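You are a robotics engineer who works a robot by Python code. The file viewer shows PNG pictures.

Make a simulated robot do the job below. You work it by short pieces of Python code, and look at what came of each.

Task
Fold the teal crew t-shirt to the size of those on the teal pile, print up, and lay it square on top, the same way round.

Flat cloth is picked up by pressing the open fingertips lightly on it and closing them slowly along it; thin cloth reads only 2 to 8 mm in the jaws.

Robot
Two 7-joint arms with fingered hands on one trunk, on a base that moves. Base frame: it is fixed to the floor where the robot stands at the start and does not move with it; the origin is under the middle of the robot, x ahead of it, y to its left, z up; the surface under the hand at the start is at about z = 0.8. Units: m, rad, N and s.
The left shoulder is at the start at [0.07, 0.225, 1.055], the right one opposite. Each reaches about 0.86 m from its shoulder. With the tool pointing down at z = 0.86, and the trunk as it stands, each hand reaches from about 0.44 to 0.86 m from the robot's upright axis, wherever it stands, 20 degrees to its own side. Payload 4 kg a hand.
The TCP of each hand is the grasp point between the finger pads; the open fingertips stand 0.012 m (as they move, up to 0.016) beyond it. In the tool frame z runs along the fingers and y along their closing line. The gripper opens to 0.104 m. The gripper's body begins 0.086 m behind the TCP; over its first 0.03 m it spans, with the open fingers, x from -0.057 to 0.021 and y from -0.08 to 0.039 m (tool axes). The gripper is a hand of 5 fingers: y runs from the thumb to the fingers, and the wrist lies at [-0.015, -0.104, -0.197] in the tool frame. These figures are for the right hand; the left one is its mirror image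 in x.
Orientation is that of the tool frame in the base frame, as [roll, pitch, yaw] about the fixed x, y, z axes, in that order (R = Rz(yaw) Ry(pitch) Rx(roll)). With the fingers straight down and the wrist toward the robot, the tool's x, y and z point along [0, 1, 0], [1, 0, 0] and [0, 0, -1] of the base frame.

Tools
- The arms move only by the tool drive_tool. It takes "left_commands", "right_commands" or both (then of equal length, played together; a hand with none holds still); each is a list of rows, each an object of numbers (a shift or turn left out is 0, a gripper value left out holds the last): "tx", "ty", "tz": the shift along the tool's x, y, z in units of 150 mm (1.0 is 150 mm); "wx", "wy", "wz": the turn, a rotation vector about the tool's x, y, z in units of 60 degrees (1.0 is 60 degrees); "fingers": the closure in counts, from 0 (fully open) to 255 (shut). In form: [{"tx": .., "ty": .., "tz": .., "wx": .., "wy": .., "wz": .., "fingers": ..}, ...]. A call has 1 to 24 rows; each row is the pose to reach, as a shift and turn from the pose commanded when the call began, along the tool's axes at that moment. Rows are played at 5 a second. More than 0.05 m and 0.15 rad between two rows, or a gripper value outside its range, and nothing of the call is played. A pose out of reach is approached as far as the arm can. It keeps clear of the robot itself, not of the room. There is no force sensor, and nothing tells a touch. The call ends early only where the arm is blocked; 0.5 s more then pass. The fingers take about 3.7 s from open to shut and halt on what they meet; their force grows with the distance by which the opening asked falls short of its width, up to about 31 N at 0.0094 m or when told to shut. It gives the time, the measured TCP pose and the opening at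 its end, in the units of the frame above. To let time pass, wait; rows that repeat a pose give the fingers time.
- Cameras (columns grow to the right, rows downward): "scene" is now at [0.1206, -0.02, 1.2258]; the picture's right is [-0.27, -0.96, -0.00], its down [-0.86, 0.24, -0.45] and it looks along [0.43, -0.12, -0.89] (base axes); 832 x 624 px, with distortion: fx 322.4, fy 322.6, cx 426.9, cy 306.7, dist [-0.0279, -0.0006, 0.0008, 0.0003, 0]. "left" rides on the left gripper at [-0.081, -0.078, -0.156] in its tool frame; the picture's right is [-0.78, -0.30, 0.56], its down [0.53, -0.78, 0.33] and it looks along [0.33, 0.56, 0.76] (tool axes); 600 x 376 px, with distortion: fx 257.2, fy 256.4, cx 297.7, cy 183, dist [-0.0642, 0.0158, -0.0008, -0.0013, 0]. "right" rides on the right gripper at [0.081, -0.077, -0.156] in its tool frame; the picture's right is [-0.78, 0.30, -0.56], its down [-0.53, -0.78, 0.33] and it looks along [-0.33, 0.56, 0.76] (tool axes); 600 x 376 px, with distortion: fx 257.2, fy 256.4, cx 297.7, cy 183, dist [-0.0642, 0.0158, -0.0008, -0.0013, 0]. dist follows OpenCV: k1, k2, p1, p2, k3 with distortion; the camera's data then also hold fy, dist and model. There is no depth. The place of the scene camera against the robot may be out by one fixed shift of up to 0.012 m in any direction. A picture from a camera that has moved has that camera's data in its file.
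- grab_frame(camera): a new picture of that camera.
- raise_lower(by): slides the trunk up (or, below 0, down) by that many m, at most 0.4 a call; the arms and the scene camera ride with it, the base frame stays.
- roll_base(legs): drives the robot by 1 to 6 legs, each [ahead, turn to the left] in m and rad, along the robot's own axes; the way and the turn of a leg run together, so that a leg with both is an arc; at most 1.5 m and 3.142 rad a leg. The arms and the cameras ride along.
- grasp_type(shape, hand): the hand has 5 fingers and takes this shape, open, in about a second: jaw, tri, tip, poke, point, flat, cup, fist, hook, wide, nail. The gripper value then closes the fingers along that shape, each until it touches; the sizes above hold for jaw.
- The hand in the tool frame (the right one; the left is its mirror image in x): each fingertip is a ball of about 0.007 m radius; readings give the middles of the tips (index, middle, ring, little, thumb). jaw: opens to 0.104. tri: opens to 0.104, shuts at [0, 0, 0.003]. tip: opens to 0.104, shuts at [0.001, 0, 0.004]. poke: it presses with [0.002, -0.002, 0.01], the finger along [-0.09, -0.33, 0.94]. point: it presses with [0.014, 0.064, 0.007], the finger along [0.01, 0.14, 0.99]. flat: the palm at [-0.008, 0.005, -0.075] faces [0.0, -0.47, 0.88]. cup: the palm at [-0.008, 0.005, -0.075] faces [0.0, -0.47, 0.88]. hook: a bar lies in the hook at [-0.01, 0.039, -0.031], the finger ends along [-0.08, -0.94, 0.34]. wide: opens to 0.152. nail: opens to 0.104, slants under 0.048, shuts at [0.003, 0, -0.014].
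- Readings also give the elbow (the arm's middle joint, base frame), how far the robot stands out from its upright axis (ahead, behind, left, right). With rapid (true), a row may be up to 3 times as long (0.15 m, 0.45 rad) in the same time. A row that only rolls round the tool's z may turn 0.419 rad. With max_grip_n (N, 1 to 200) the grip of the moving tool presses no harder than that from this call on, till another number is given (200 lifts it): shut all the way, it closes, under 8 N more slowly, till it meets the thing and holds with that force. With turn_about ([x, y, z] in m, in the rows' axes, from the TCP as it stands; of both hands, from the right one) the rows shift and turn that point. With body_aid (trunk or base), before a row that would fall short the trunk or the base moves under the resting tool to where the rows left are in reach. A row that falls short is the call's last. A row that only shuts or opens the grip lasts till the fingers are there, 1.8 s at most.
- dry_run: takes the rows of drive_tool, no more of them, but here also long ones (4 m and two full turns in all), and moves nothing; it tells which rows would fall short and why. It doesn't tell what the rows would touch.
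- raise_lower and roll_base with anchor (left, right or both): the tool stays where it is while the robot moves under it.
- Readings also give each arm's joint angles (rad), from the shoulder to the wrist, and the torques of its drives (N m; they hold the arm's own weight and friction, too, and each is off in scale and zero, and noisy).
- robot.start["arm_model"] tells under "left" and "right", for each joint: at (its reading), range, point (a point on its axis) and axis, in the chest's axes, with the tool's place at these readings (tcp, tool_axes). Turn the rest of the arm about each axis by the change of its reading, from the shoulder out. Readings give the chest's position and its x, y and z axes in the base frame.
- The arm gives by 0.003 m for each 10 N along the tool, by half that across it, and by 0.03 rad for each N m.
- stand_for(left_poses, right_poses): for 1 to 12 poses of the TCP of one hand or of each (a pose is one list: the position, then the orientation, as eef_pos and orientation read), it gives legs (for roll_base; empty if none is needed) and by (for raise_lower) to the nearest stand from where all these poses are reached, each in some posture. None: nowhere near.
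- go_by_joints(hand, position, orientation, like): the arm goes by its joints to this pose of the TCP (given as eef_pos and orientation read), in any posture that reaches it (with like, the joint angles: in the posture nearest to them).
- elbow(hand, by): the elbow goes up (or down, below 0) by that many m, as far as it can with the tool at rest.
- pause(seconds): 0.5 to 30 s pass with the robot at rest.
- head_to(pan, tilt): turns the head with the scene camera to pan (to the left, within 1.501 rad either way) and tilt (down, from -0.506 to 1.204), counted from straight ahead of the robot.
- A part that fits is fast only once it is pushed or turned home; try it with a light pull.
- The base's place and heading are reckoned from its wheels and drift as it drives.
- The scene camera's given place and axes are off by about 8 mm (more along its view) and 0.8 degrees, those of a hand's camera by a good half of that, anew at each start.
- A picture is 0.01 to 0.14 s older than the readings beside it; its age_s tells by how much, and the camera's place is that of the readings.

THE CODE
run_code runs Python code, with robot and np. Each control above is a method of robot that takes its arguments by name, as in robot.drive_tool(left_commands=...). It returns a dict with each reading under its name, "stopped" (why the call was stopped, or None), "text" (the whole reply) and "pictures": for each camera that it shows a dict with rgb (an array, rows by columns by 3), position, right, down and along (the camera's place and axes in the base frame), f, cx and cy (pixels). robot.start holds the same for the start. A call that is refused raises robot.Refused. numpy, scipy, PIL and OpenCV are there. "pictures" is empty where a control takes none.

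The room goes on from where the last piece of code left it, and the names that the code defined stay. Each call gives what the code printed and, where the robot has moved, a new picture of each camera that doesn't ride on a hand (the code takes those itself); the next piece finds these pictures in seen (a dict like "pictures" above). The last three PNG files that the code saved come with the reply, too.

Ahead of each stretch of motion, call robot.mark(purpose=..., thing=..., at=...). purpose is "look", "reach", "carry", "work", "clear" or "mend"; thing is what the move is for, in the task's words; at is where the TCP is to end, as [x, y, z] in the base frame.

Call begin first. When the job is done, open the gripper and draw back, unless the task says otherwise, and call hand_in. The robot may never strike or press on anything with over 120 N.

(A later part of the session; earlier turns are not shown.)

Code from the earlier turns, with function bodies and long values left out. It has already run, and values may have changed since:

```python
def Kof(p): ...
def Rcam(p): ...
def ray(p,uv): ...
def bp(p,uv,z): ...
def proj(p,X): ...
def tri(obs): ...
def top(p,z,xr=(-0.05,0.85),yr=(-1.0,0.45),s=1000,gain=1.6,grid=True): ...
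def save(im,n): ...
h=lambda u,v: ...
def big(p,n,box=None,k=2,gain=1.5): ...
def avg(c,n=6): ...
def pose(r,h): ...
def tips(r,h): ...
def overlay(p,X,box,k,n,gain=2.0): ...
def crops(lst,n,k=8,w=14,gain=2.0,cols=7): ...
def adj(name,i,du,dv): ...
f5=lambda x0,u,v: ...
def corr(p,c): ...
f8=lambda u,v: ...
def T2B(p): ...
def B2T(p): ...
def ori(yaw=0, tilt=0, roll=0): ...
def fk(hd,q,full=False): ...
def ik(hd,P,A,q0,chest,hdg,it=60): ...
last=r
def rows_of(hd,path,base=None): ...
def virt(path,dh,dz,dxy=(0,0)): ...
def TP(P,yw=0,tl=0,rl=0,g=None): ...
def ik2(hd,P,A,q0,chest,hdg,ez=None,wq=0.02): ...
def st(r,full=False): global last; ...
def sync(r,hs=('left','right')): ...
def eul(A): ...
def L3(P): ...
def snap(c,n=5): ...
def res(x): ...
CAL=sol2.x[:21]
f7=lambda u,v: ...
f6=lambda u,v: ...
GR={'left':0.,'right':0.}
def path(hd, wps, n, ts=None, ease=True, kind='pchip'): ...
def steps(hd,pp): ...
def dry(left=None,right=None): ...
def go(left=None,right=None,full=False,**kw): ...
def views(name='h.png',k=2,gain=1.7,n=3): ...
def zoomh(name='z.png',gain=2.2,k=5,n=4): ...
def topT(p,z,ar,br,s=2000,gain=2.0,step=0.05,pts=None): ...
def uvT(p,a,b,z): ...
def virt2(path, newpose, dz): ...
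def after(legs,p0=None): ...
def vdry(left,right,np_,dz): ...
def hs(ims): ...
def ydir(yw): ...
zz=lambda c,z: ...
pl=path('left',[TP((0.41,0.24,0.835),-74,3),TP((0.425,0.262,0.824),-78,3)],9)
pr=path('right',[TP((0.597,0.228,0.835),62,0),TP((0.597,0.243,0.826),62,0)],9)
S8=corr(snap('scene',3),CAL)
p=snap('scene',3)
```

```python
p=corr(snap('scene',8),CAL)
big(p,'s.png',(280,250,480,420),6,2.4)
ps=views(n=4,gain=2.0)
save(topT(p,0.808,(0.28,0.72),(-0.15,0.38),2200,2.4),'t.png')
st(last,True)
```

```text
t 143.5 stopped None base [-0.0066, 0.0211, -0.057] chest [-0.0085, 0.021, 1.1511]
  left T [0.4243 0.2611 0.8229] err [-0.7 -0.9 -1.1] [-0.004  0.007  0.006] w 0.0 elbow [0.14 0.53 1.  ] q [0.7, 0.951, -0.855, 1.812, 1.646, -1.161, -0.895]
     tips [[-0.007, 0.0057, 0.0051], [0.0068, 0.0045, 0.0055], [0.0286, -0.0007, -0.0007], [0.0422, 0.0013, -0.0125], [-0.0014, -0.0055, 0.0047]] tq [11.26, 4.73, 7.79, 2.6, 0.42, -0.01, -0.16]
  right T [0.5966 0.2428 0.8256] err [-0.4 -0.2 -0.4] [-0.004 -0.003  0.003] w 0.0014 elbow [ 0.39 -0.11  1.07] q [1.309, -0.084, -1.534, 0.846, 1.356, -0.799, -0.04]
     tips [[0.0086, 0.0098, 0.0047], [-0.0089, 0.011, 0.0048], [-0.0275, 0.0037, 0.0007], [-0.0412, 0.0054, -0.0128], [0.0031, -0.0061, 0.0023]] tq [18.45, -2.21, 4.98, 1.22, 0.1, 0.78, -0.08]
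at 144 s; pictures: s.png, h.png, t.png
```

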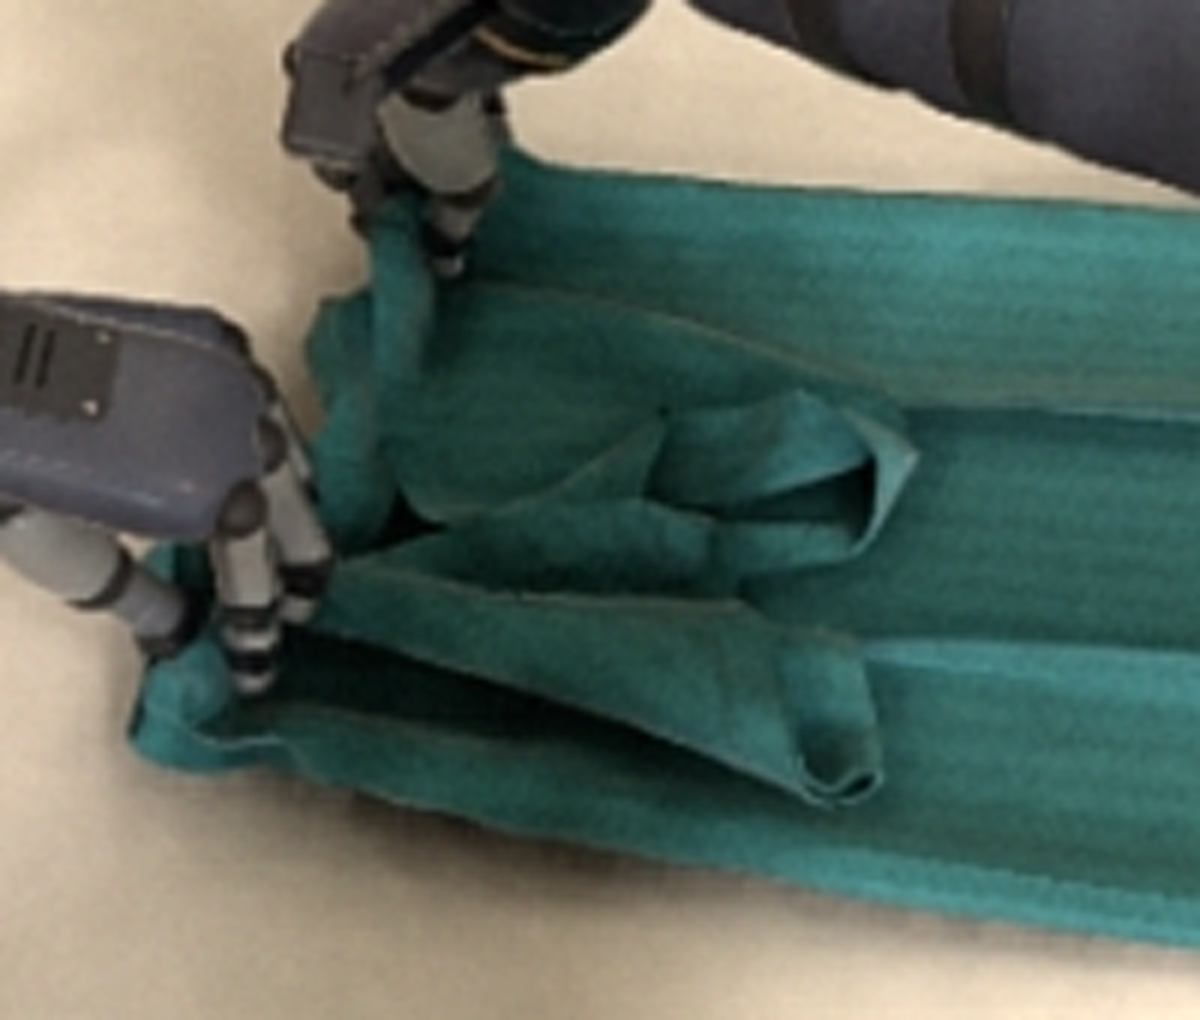

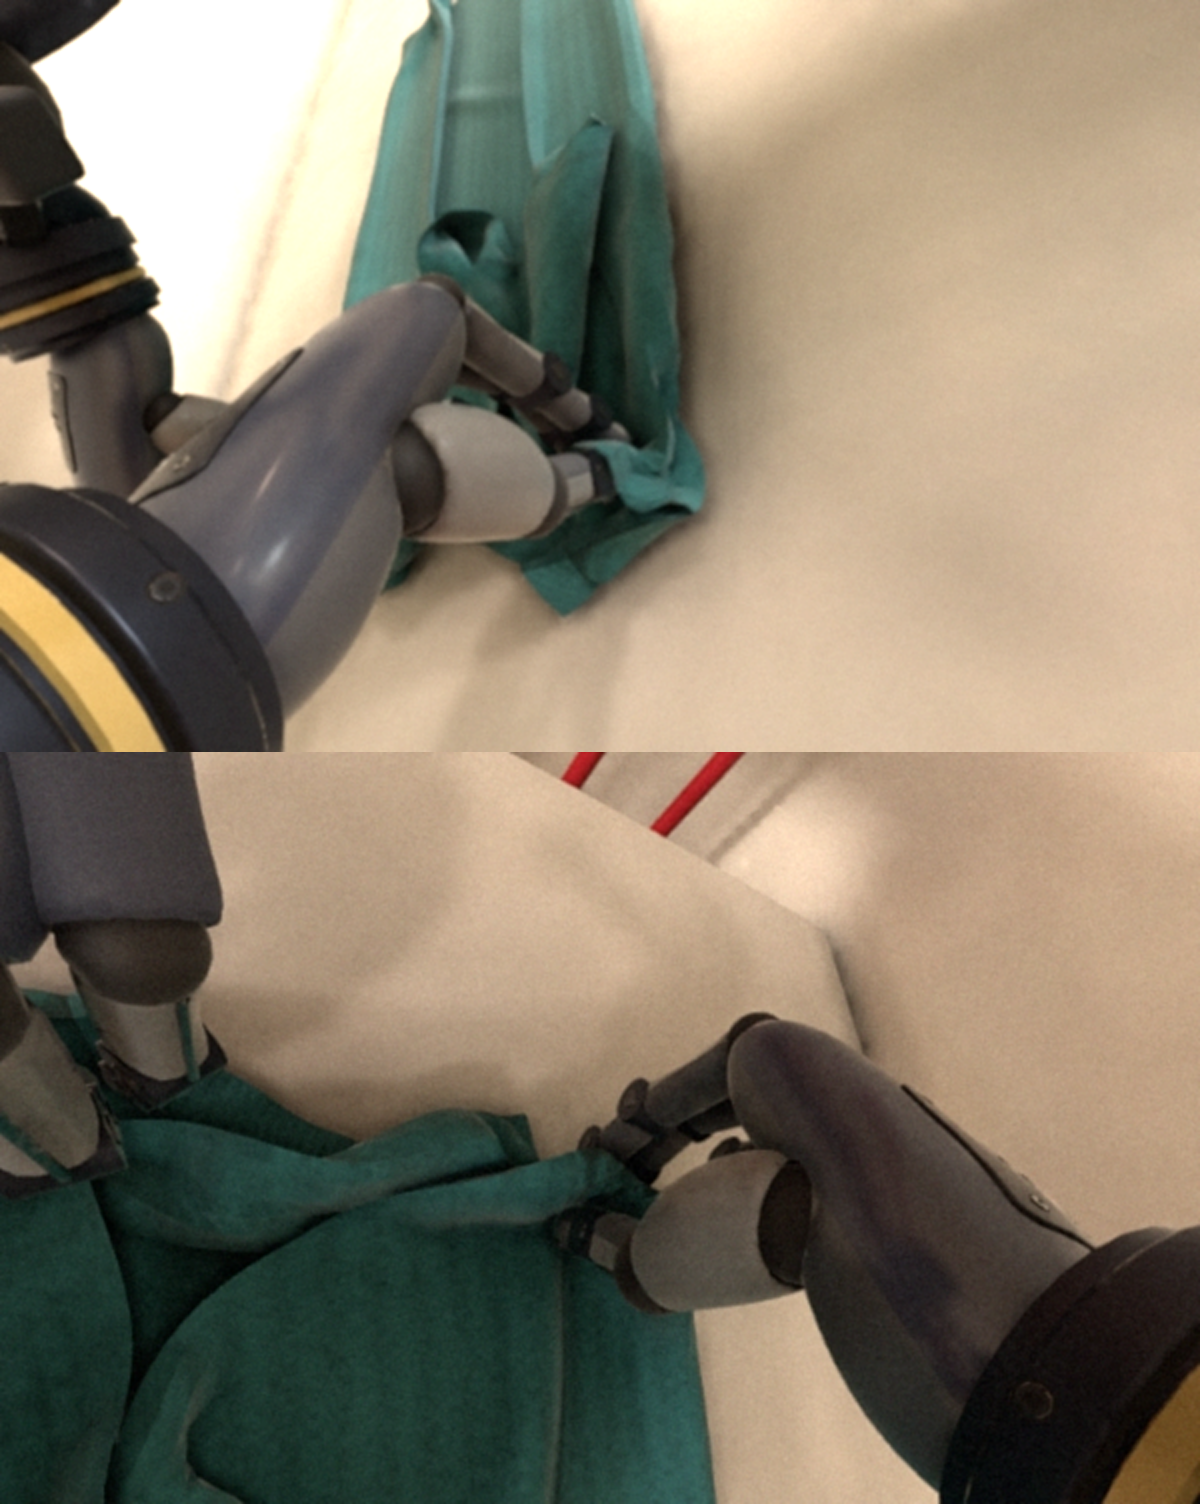

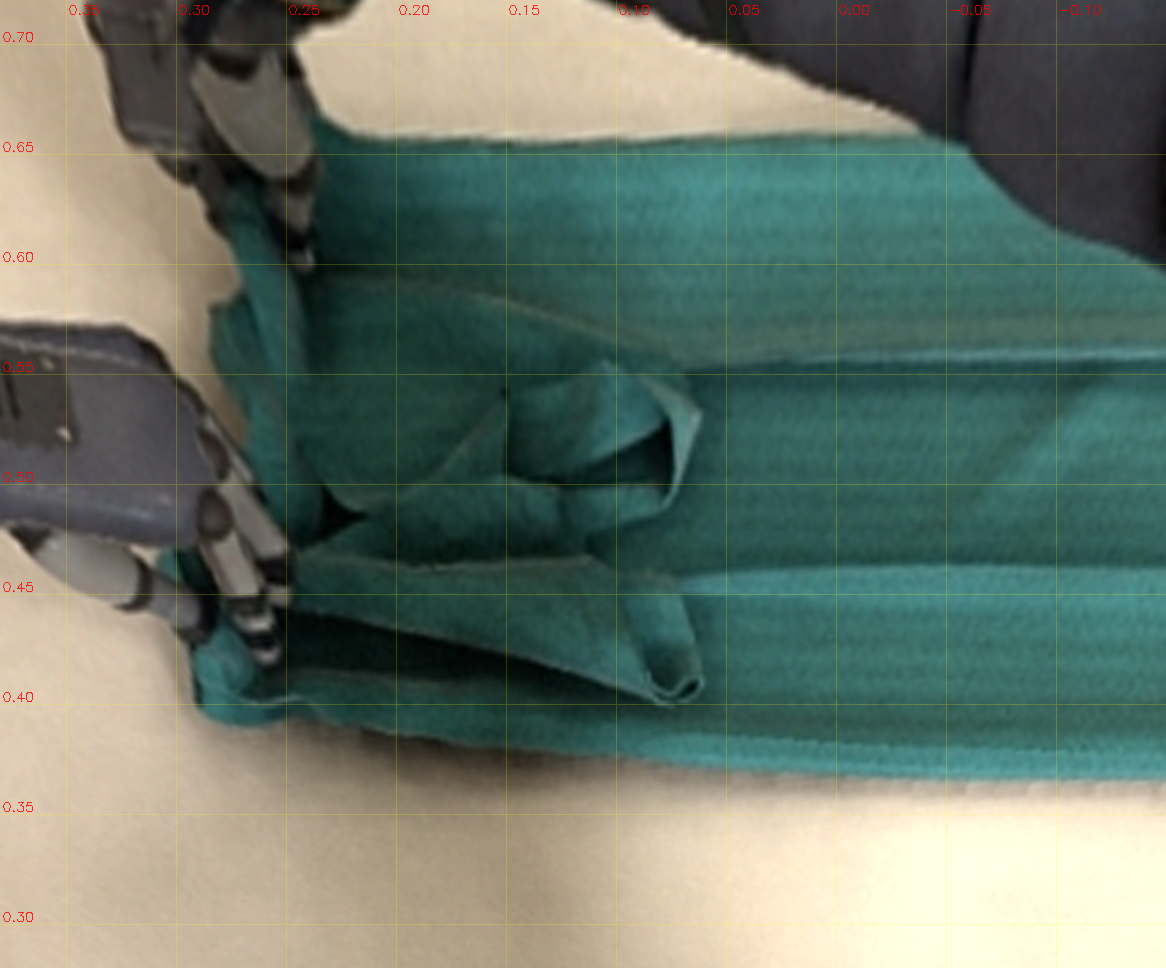

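```python
L,R=ps
for nm,uv,z in [('near collar tip',(567,613),0.803),('collar inner',(520,573),0.803),('shoulder edge',(600,585),0.803),('shoulder edge2',(690,513),0.806),('edge',(680,400),0.808),('edge',(668,200),0.808)]:
    print(nm,B2T(bp(L,h(*uv),z)).round(3))
for nm,uv,z in [('far collar tip',(525,1115-752),0.803),('collar',(535,1155-752),0.803),('far edge',(697,1330-752),0.808),('far edge',(712,1490-752),0.808)]:
    print(nm,B2T(bp(R,h(*uv),z)).round(3))
a=topT(L,0.804,(0.32,0.68),(0.0,0.36),2400,2.0); b=topT(R,0.806,(0.38,0.74),(0.0,0.36),2400,2.6)
save(hs([a,b]),'t.png')
big(L,'l.png',(220,150,400,330),6,2.2)
```

```text
near collar tip [[0.458 0.308 0.803]]
collar inner [[0.481 0.289 0.803]]
shoulder edge [[0.441 0.3   0.803]]
shoulder edge2 [[0.399 0.284 0.806]]
edge [[0.393 0.241 0.808]]
edge [[0.378 0.14  0.808]]
far collar tip [[0.586 0.287 0.803]]
collar [[0.589 0.27  0.803]]
far edge [[0.66  0.195 0.808]]
far edge [[0.656 0.135 0.808]]
at 144 s; pictures: t.png, l.png
```

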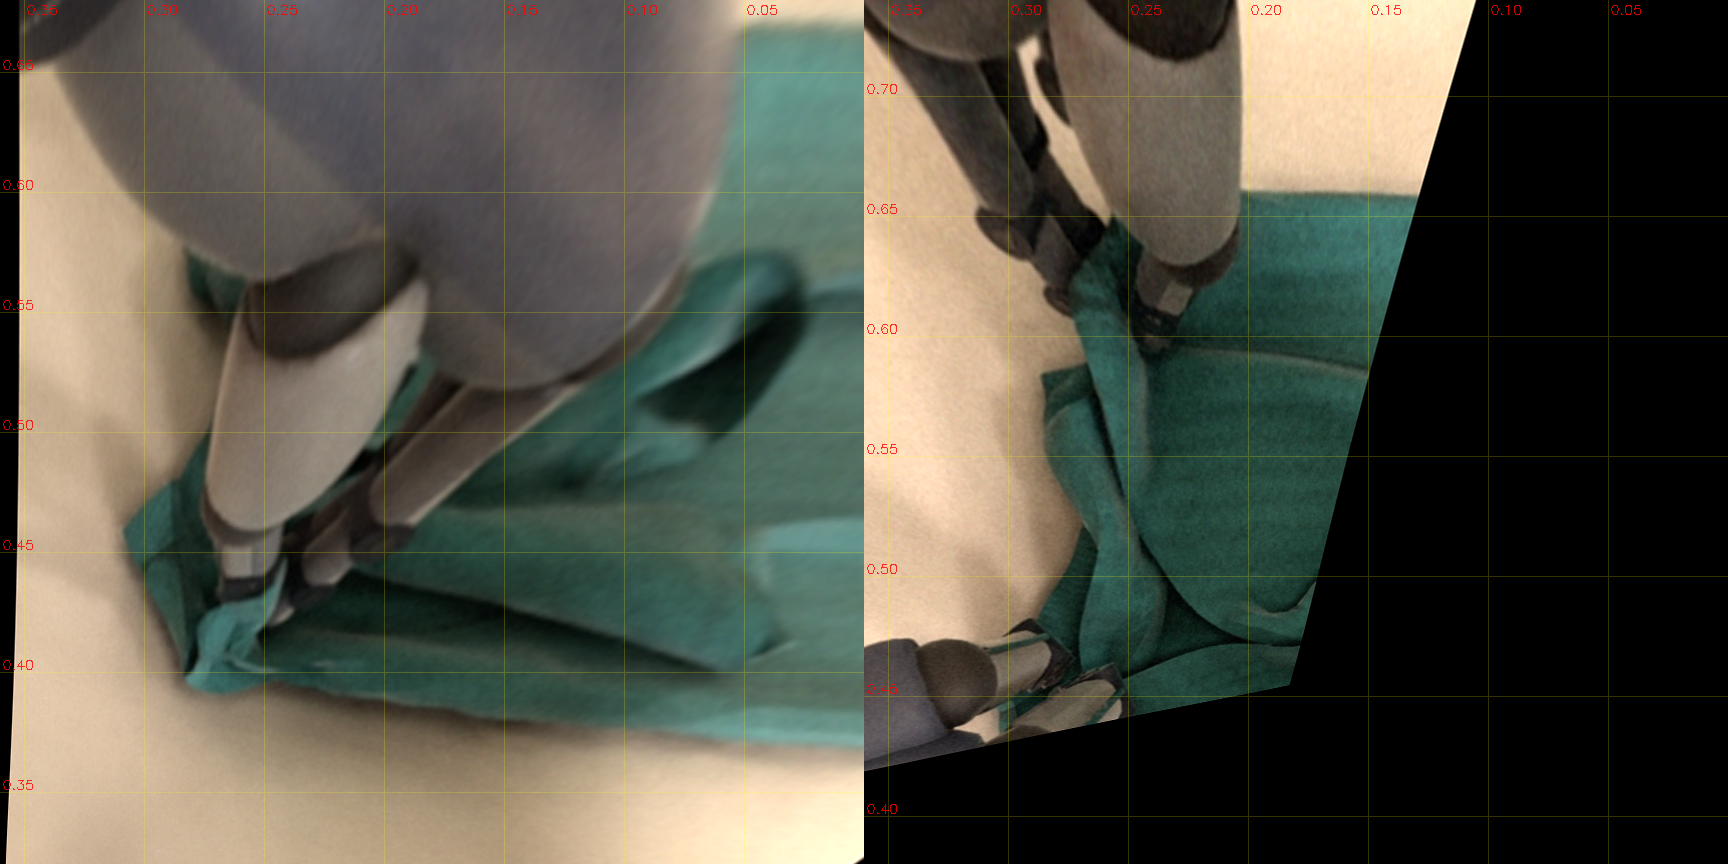

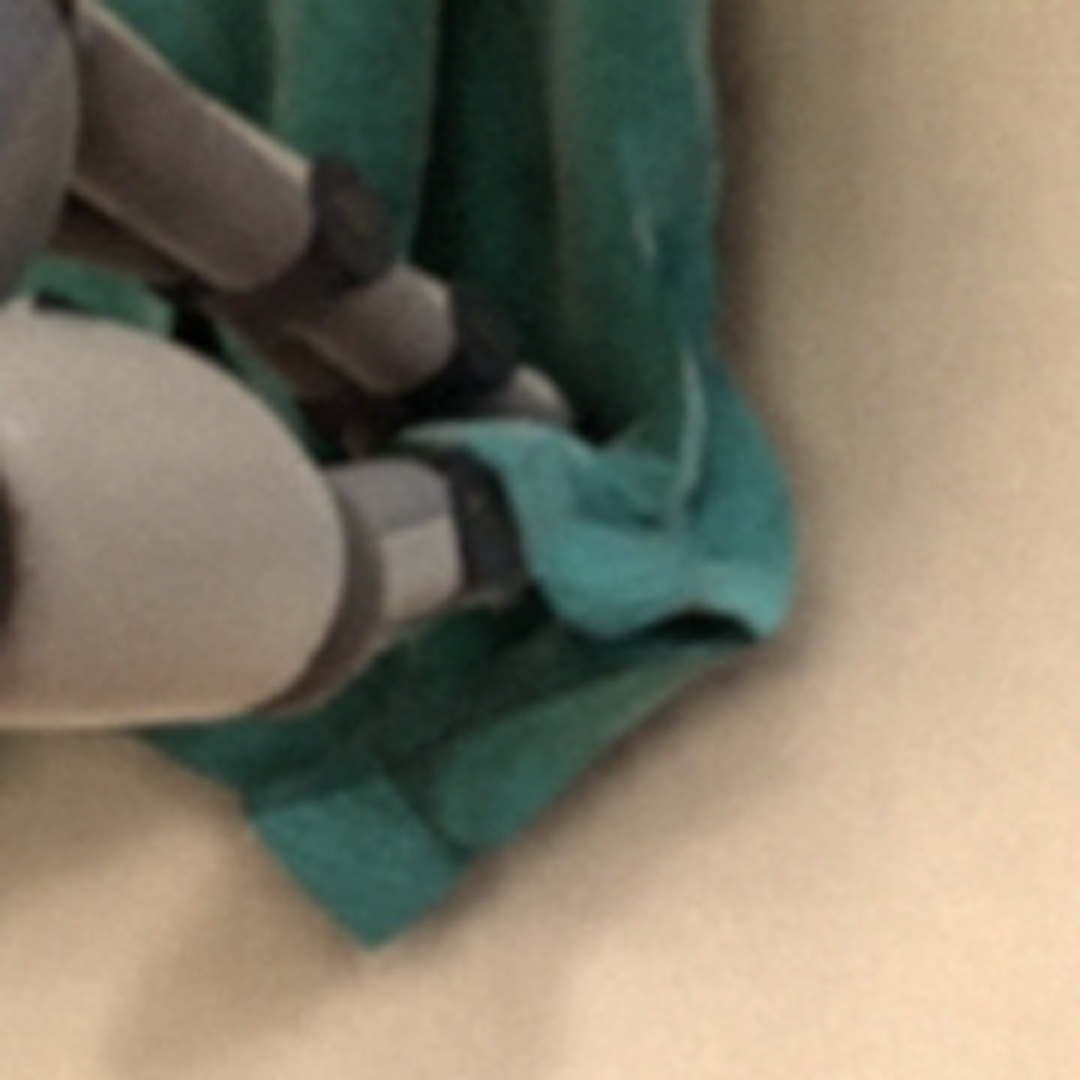

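```python
robot.mark(purpose='mend',thing='teal crew t-shirt',at=[float(x) for x in T2B((0.44,0.262,0.848)).ravel()])
pl=path('left',[TP((0.420,0.258,0.821),-78,3,g=215),TP((0.422,0.258,0.828),-78,3,g=165),TP((0.44,0.262,0.850),-78,2,g=140)],10,ts=[0.35,0.65,1.0],ease=False)
r=go(pl)
ps=views(n=4,gain=2.0); L,R=ps
p=corr(snap('scene',6),CAL)
big(p,'s.png',(280,250,480,420),6,2.4)
big(L,'l.png',(200,130,400,330),5,2.2)
```

```text
t 147.1 stopped None base [-0.0066, 0.0211, -0.057] chest [-0.0085, 0.021, 1.1511]
  left T [0.4393 0.2612 0.8487] err [-0.7 -0.8 -1.3] [-0.002  0.005  0.006] w 0.0466 elbow [0.16 0.52 1.01] q [0.777, 0.922, -0.848, 1.791, 1.644, -1.232, -0.852]
  right T [0.5966 0.2427 0.8254] err [-0.4 -0.3 -0.6] [-0.004 -0.003  0.003] w 0.0014 elbow [ 0.39 -0.11  1.07] q [1.309, -0.082, -1.534, 0.848, 1.354, -0.798, -0.038]
at 147 s; pictures: scene, h.png, s.png, l.png
```

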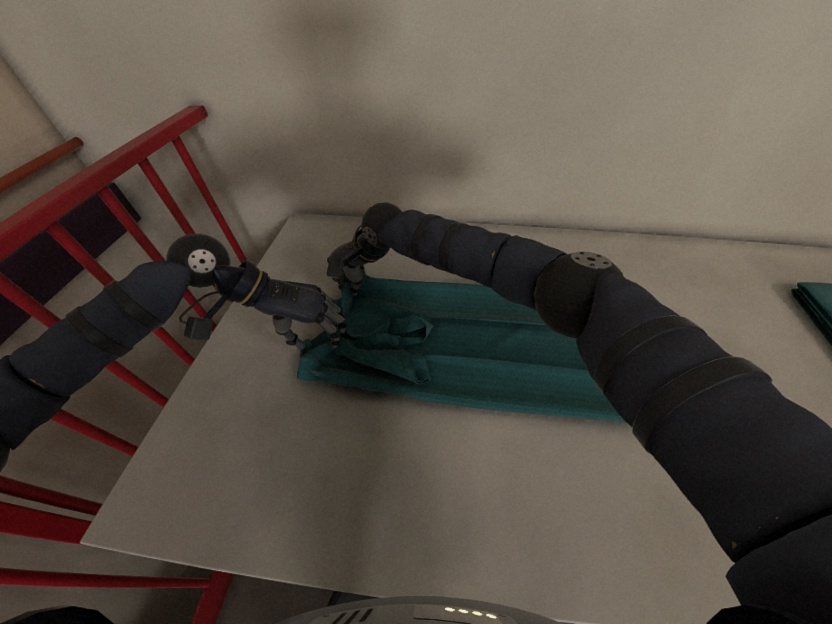

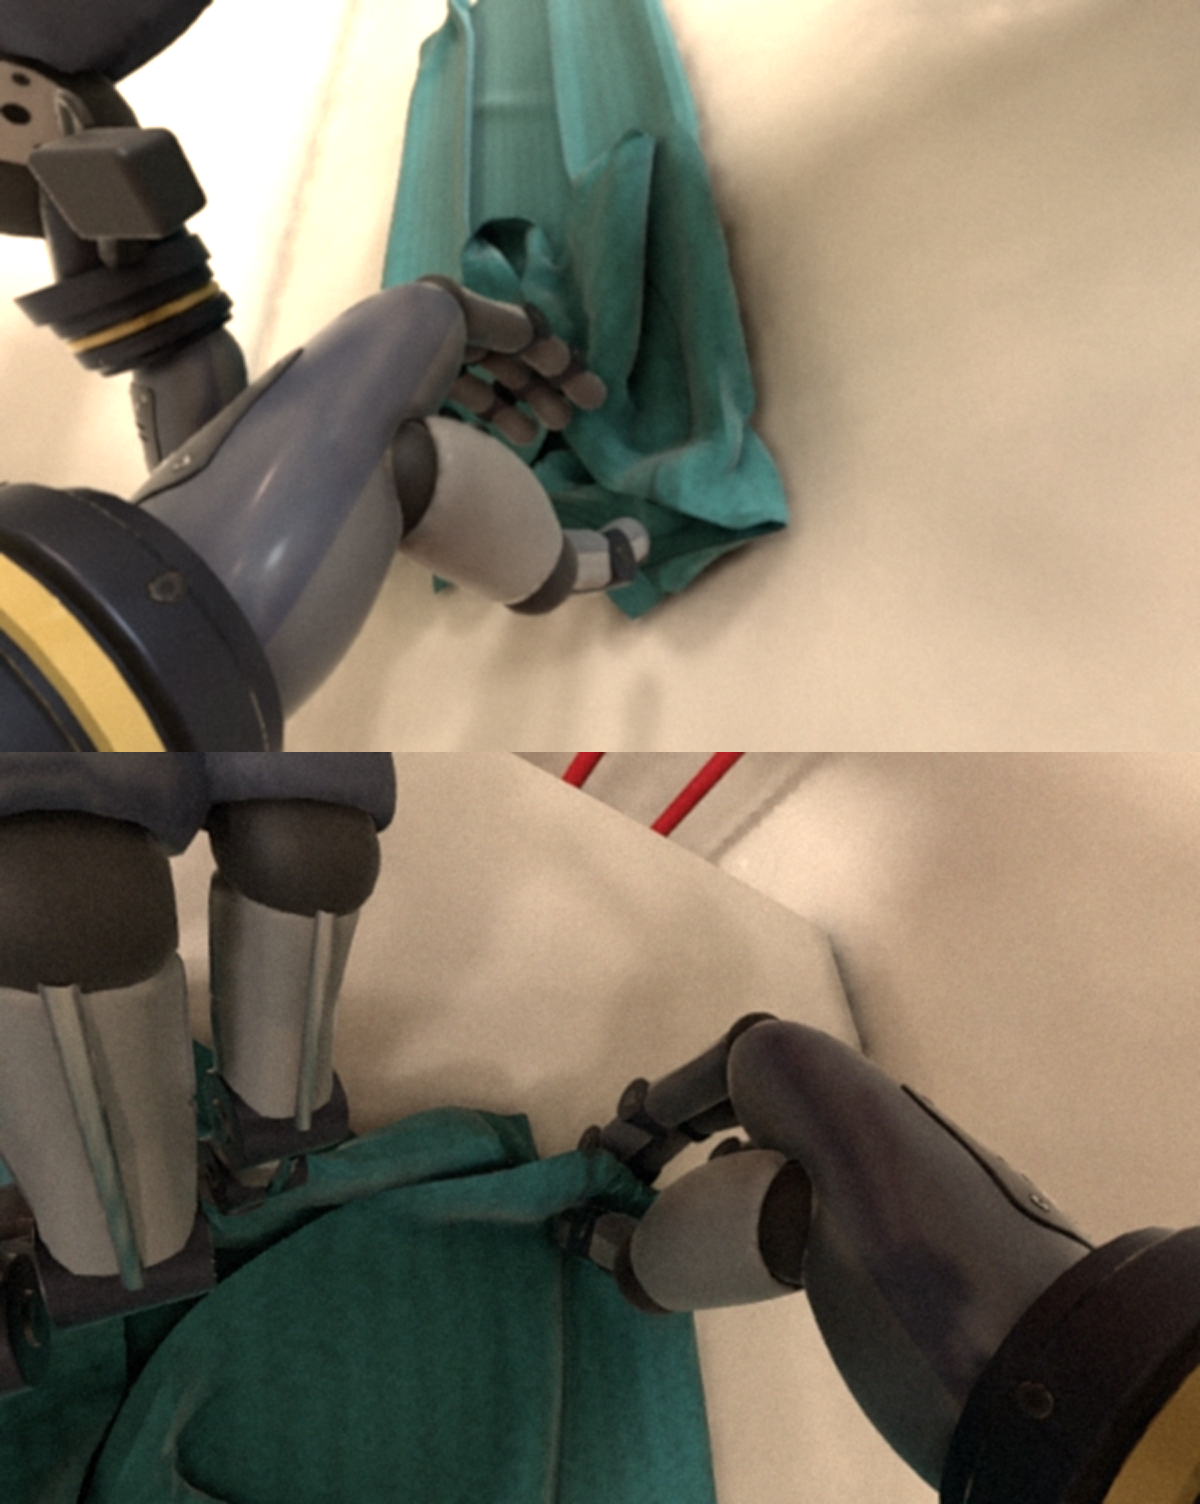

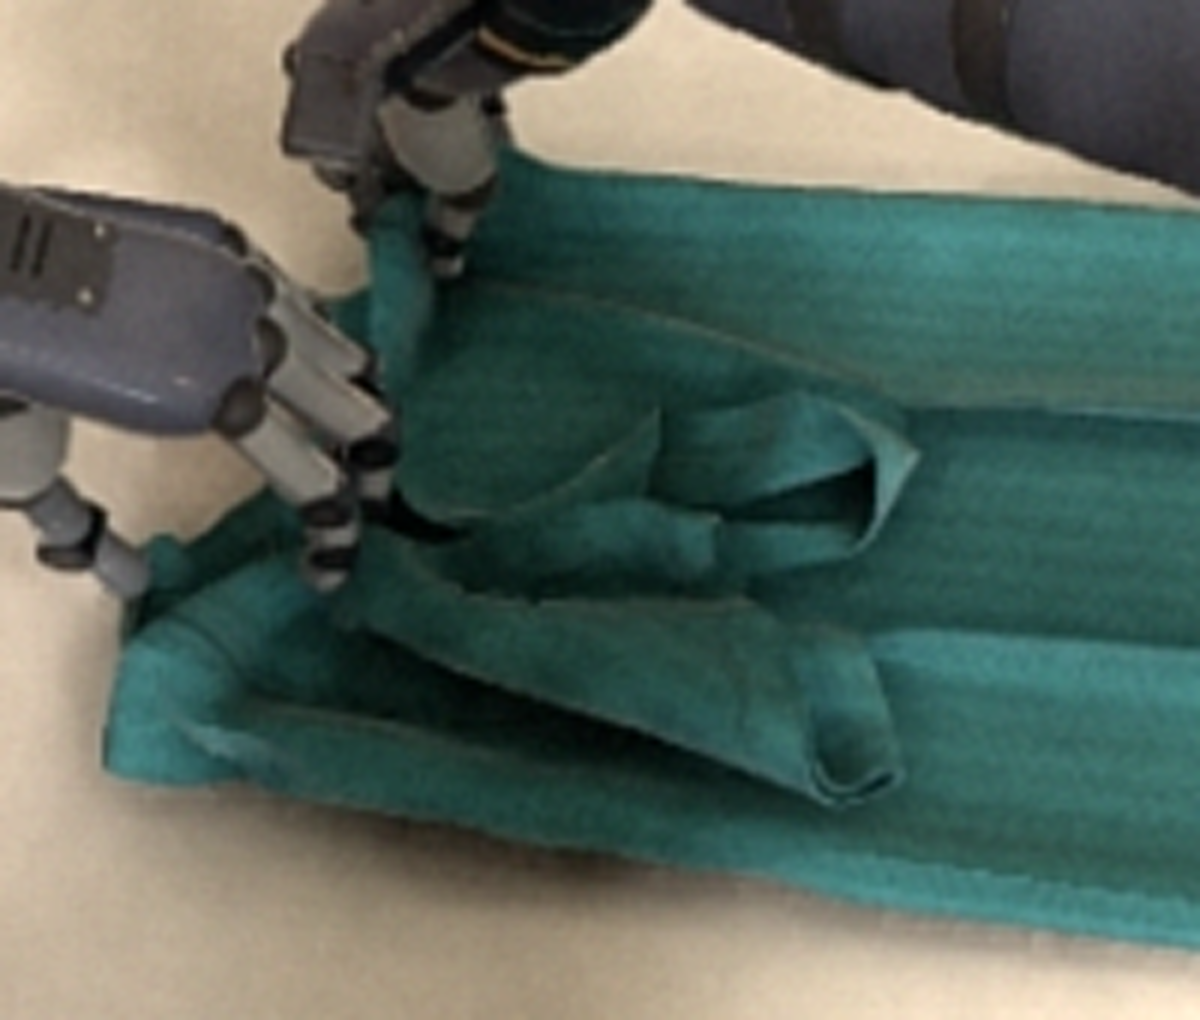

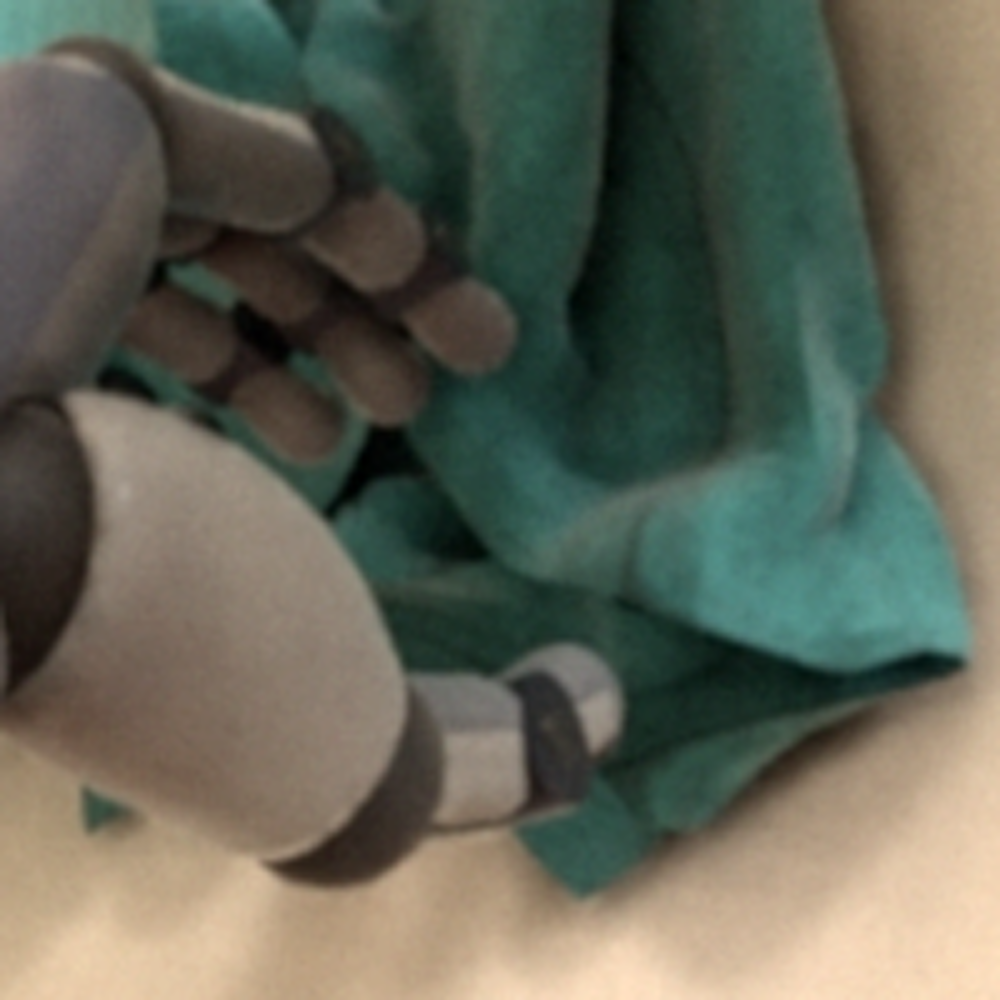

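```python
def lc(u,v): return (200+(u+.5)/5-.5,130+(v+.5)/5-.5)
def sc(u,v): return (280+(u+.5)/6-.5,250+(v+.5)/6-.5)
for nm,ul,us in [('seam at edge',(625,600),(172,618)),('corner',(968,655),(105,768)),('crease',(850,470),(215,740))]:
    o=tri([(L,lc(*ul)),(p,sc(*us))]); print(nm,o if not isinstance(o,tuple) else (B2T(o[0]).round(3),o[1:]))
for nm,uv in [('collar tip',(590,897)),('collar seam',(660,840)),('sh',(700,825)),('sh',(800,740)),('sh',(900,695))]:
    print(nm,B2T(bp(L,lc(*uv),0.804)).round(3))
print(B2T(tips(last,'left')).round(3))
a=topT(L,0.804,(0.34,0.54),(0.14,0.34),4000,2.2); b=topT(p,0.815,(0.34,0.54),(0.14,0.34),4000,2.6)
save(hs([a,b]),'t.png')
```

```text
seam at edge (array([0.425, 0.277, 0.837]), ([0.0006, 0.0006],))
corner (array([0.386, 0.291, 0.813]), ([0.0002, 0.0002],))
crease (array([0.396, 0.26 , 0.815]), ([0.001, 0.001],))
collar tip [[0.458 0.313 0.804]]
collar seam [[0.444 0.306 0.804]]
sh [[0.436 0.305 0.804]]
sh [[0.417 0.296 0.804]]
sh [[0.4   0.293 0.804]]
[[0.44  0.231 0.846]
 [0.457 0.233 0.846]
 [0.472 0.236 0.85 ]
 [0.488 0.238 0.862]
 [0.433 0.292 0.845]]
at 147 s; pictures: t.png
```

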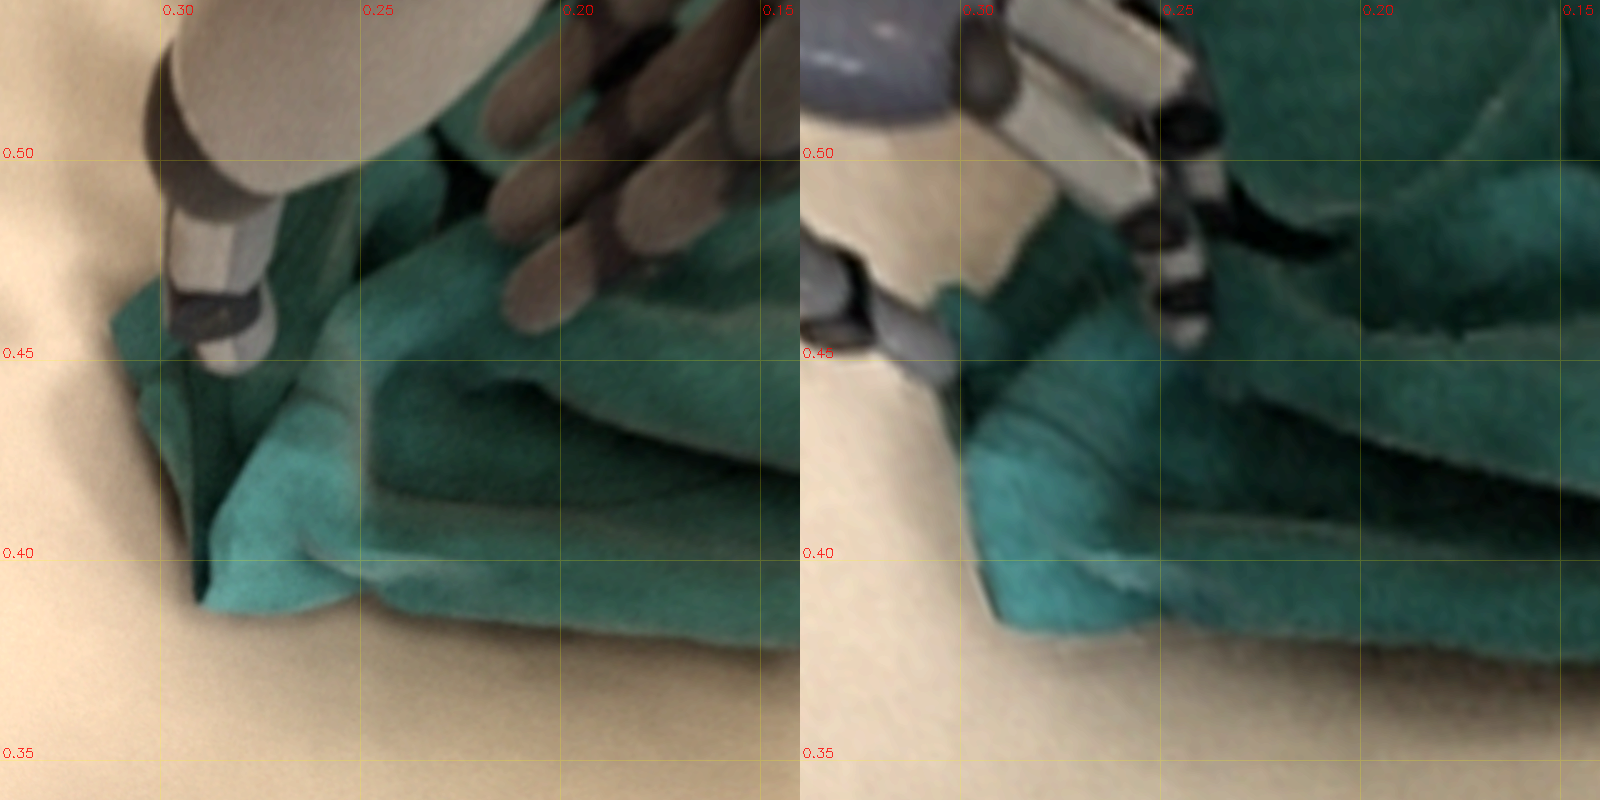

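```python
robot.mark(purpose='reach',thing='teal crew t-shirt',at=[float(x) for x in T2B((0.441,0.264,0.812)).ravel()])
pl=path('left',[TP((0.441,0.266,0.828),-78,4,g=135),TP((0.441,0.264,0.8115),-78,4.5,g=135)],6)
r=go(pl,full=True)
print(B2T(tips(r,'left')).round(4))
L=corr(snap('left',4),CAL); p=corr(snap('scene',6),CAL)
big(p,'s.png',(280,280,420,400),7,2.4)
big(L,'l.png',(200,130,400,330),5,2.2)
```

```text
t 148.9 stopped None base [-0.0066, 0.0211, -0.057] chest [-0.0093, 0.021, 1.1512]
  left T [0.441  0.2636 0.8148] err [ 0.  -0.4  3.3] [0.004 0.002 0.001] w 0.0496 elbow [0.15 0.52 1.  ] q [0.703, 0.908, -0.845, 1.726, 1.66, -1.171, -0.963]
     tips [[-0.0064, 0.0316, 0.004], [0.011, 0.032, 0.0047], [0.0264, 0.0315, -0.0004], [0.0428, 0.0335, -0.0122], [0.0002, -0.0334, 0.0027]] tq [7.71, 4.27, 4.11, 2.19, 0.11, -0.16, -0.21]
  right T [0.5962 0.2425 0.8256] err [-0.8 -0.5 -0.4] [-0.003 -0.004  0.003] w 0.0014 elbow [ 0.39 -0.11  1.07] q [1.309, -0.082, -1.534, 0.848, 1.354, -0.798, -0.04]
     tips [[0.0086, 0.0098, 0.0047], [-0.0089, 0.011, 0.0048], [-0.0275, 0.0037, 0.0007], [-0.0412, 0.0054, -0.0128], [0.0031, -0.0061, 0.0023]] tq [18.72, -2.43, 4.91, 1.57, 0.02, 0.69, -0.01]
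[[0.4414 0.2312 0.8132]
 [0.4585 0.2343 0.8125]
 [0.4734 0.2384 0.8175]
 [0.4897 0.2408 0.8294]
 [0.4343 0.296  0.8096]]
at 149 s; pictures: scene, s.png, l.png
```

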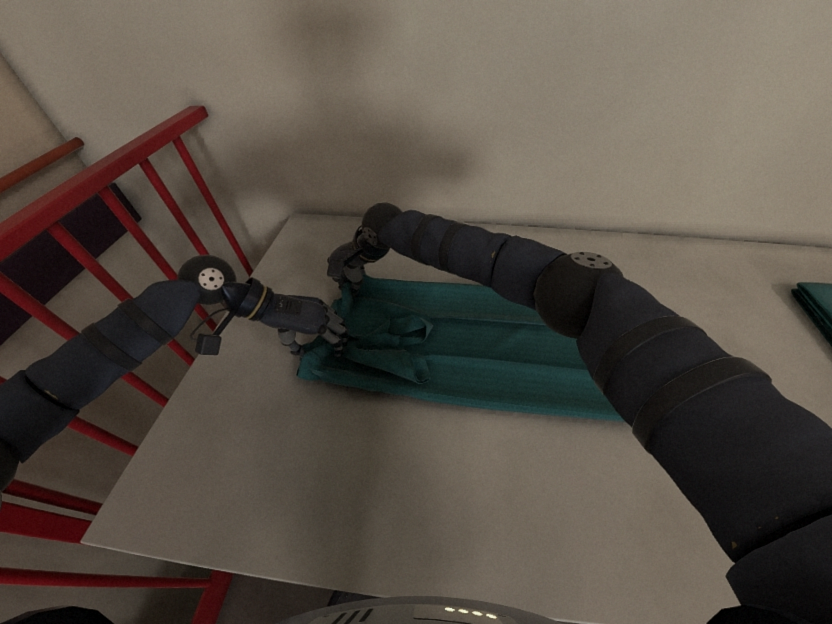

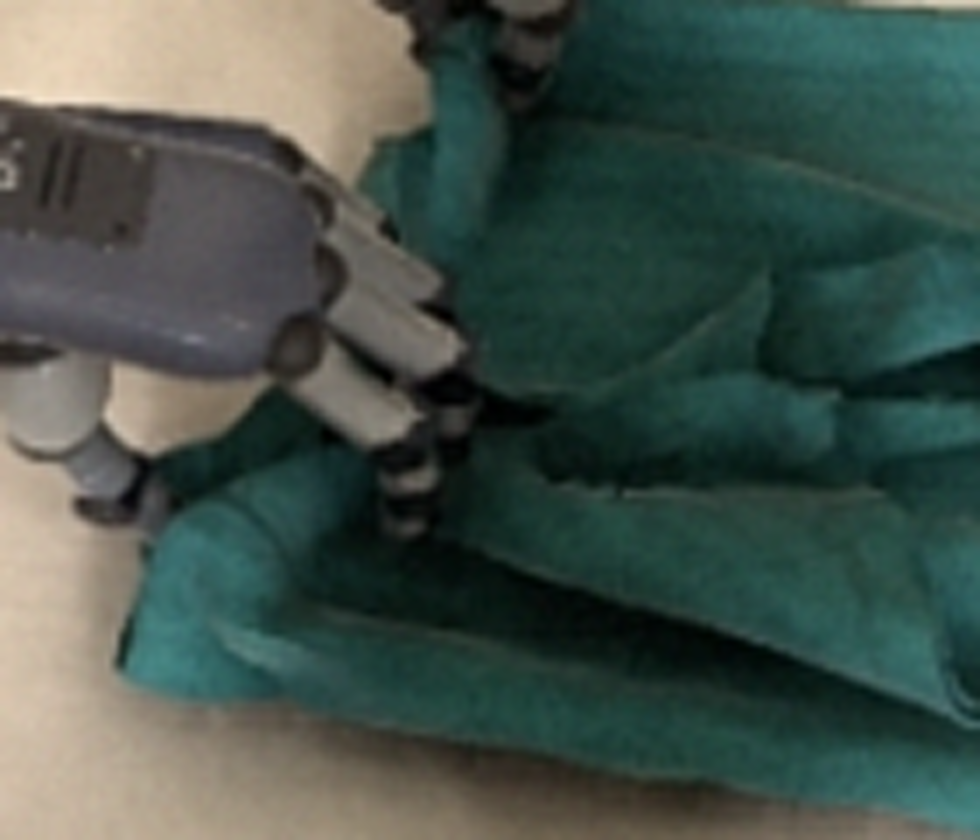

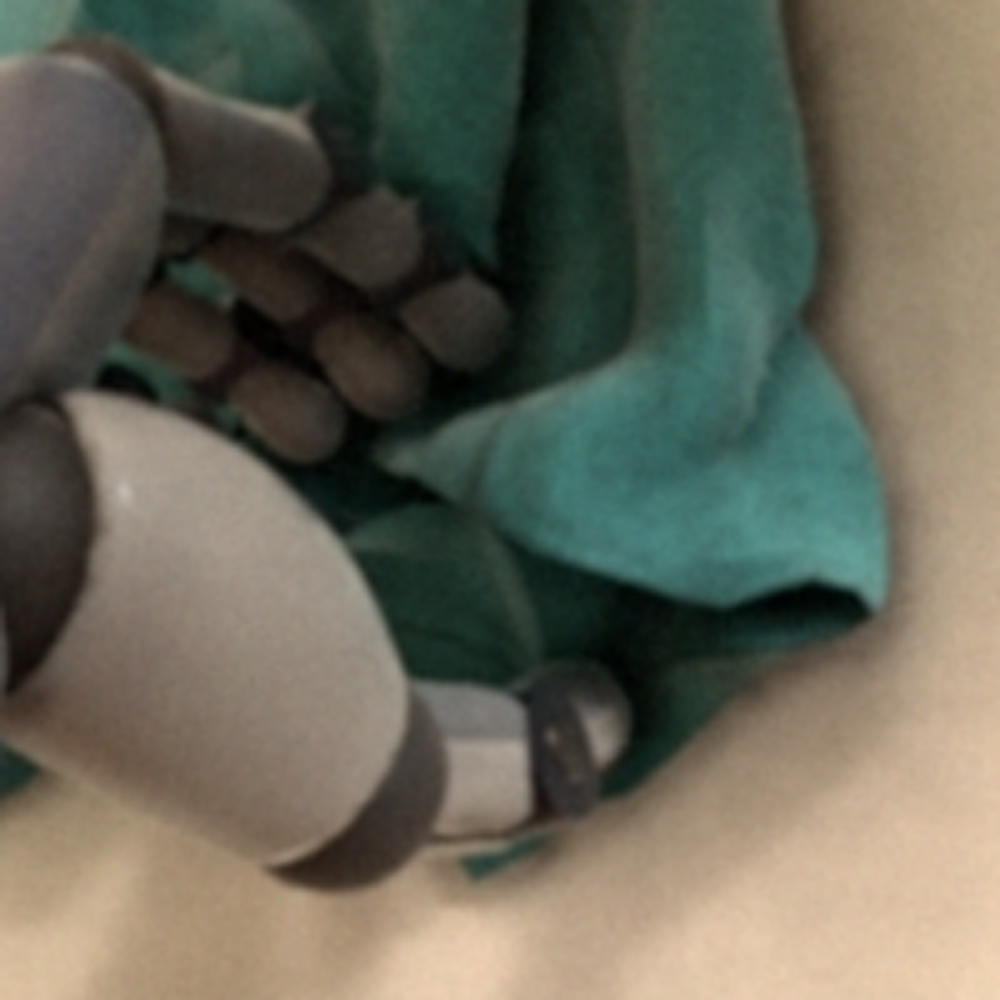

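```python
robot.mark(purpose='reach',thing='teal crew t-shirt',at=[float(x) for x in T2B((0.441,0.262,0.812)).ravel()])
pl=path('left',[TP((0.441,0.263,0.8110),-78,5.5,g=180),TP((0.441,0.262,0.8110),-78,6.5,g=215)],10,ts=[0.55,1.0],ease=False)
r=go(pl,full=True)
print(B2T(tips(r,'left')).round(4))
L=corr(snap('left',4),CAL); p=corr(snap('scene',6),CAL)
big(p,'s.png',(280,280,420,400),7,2.4)
big(L,'l.png',(200,130,400,330),5,2.2)
```

```text
t 151.3 stopped None base [-0.0066, 0.021, -0.057] chest [-0.0089, 0.021, 1.1511]
  left T [0.4409 0.2613 0.8121] err [-0.1 -0.7  1.1] [ 0.004  0.    -0.   ] w 0.016 elbow [0.15 0.52 0.99] q [0.681, 0.909, -0.831, 1.719, 1.688, -1.15, -0.995]
     tips [[-0.0059, 0.0118, 0.0023], [0.0112, 0.0141, 0.0018], [0.0273, 0.0131, -0.0002], [0.0425, 0.0155, -0.0117], [-0.0003, -0.0035, -0.0008]] tq [8.7, 4.75, 5.77, 2.38, 0.21, -0.2, -0.21]
  right T [0.5963 0.2426 0.8257] err [-0.7 -0.4 -0.3] [-0.004 -0.003  0.003] w 0.0014 elbow [ 0.39 -0.11  1.07] q [1.309, -0.082, -1.534, 0.848, 1.354, -0.798, -0.038]
     tips [[0.0086, 0.0098, 0.0047], [-0.0089, 0.011, 0.0048], [-0.0275, 0.0037, 0.0007], [-0.0412, 0.0054, -0.0128], [0.0031, -0.0061, 0.0023]] tq [18.77, -1.57, 4.67, 1.42, -0.04, 0.76, -0.06]
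[[0.4377 0.2483 0.8111]
 [0.4549 0.2497 0.8119]
 [0.4703 0.2542 0.8137]
 [0.4855 0.2563 0.8254]
 [0.4399 0.2647 0.8125]]
at 152 s; pictures: scene, s.png, l.png
```

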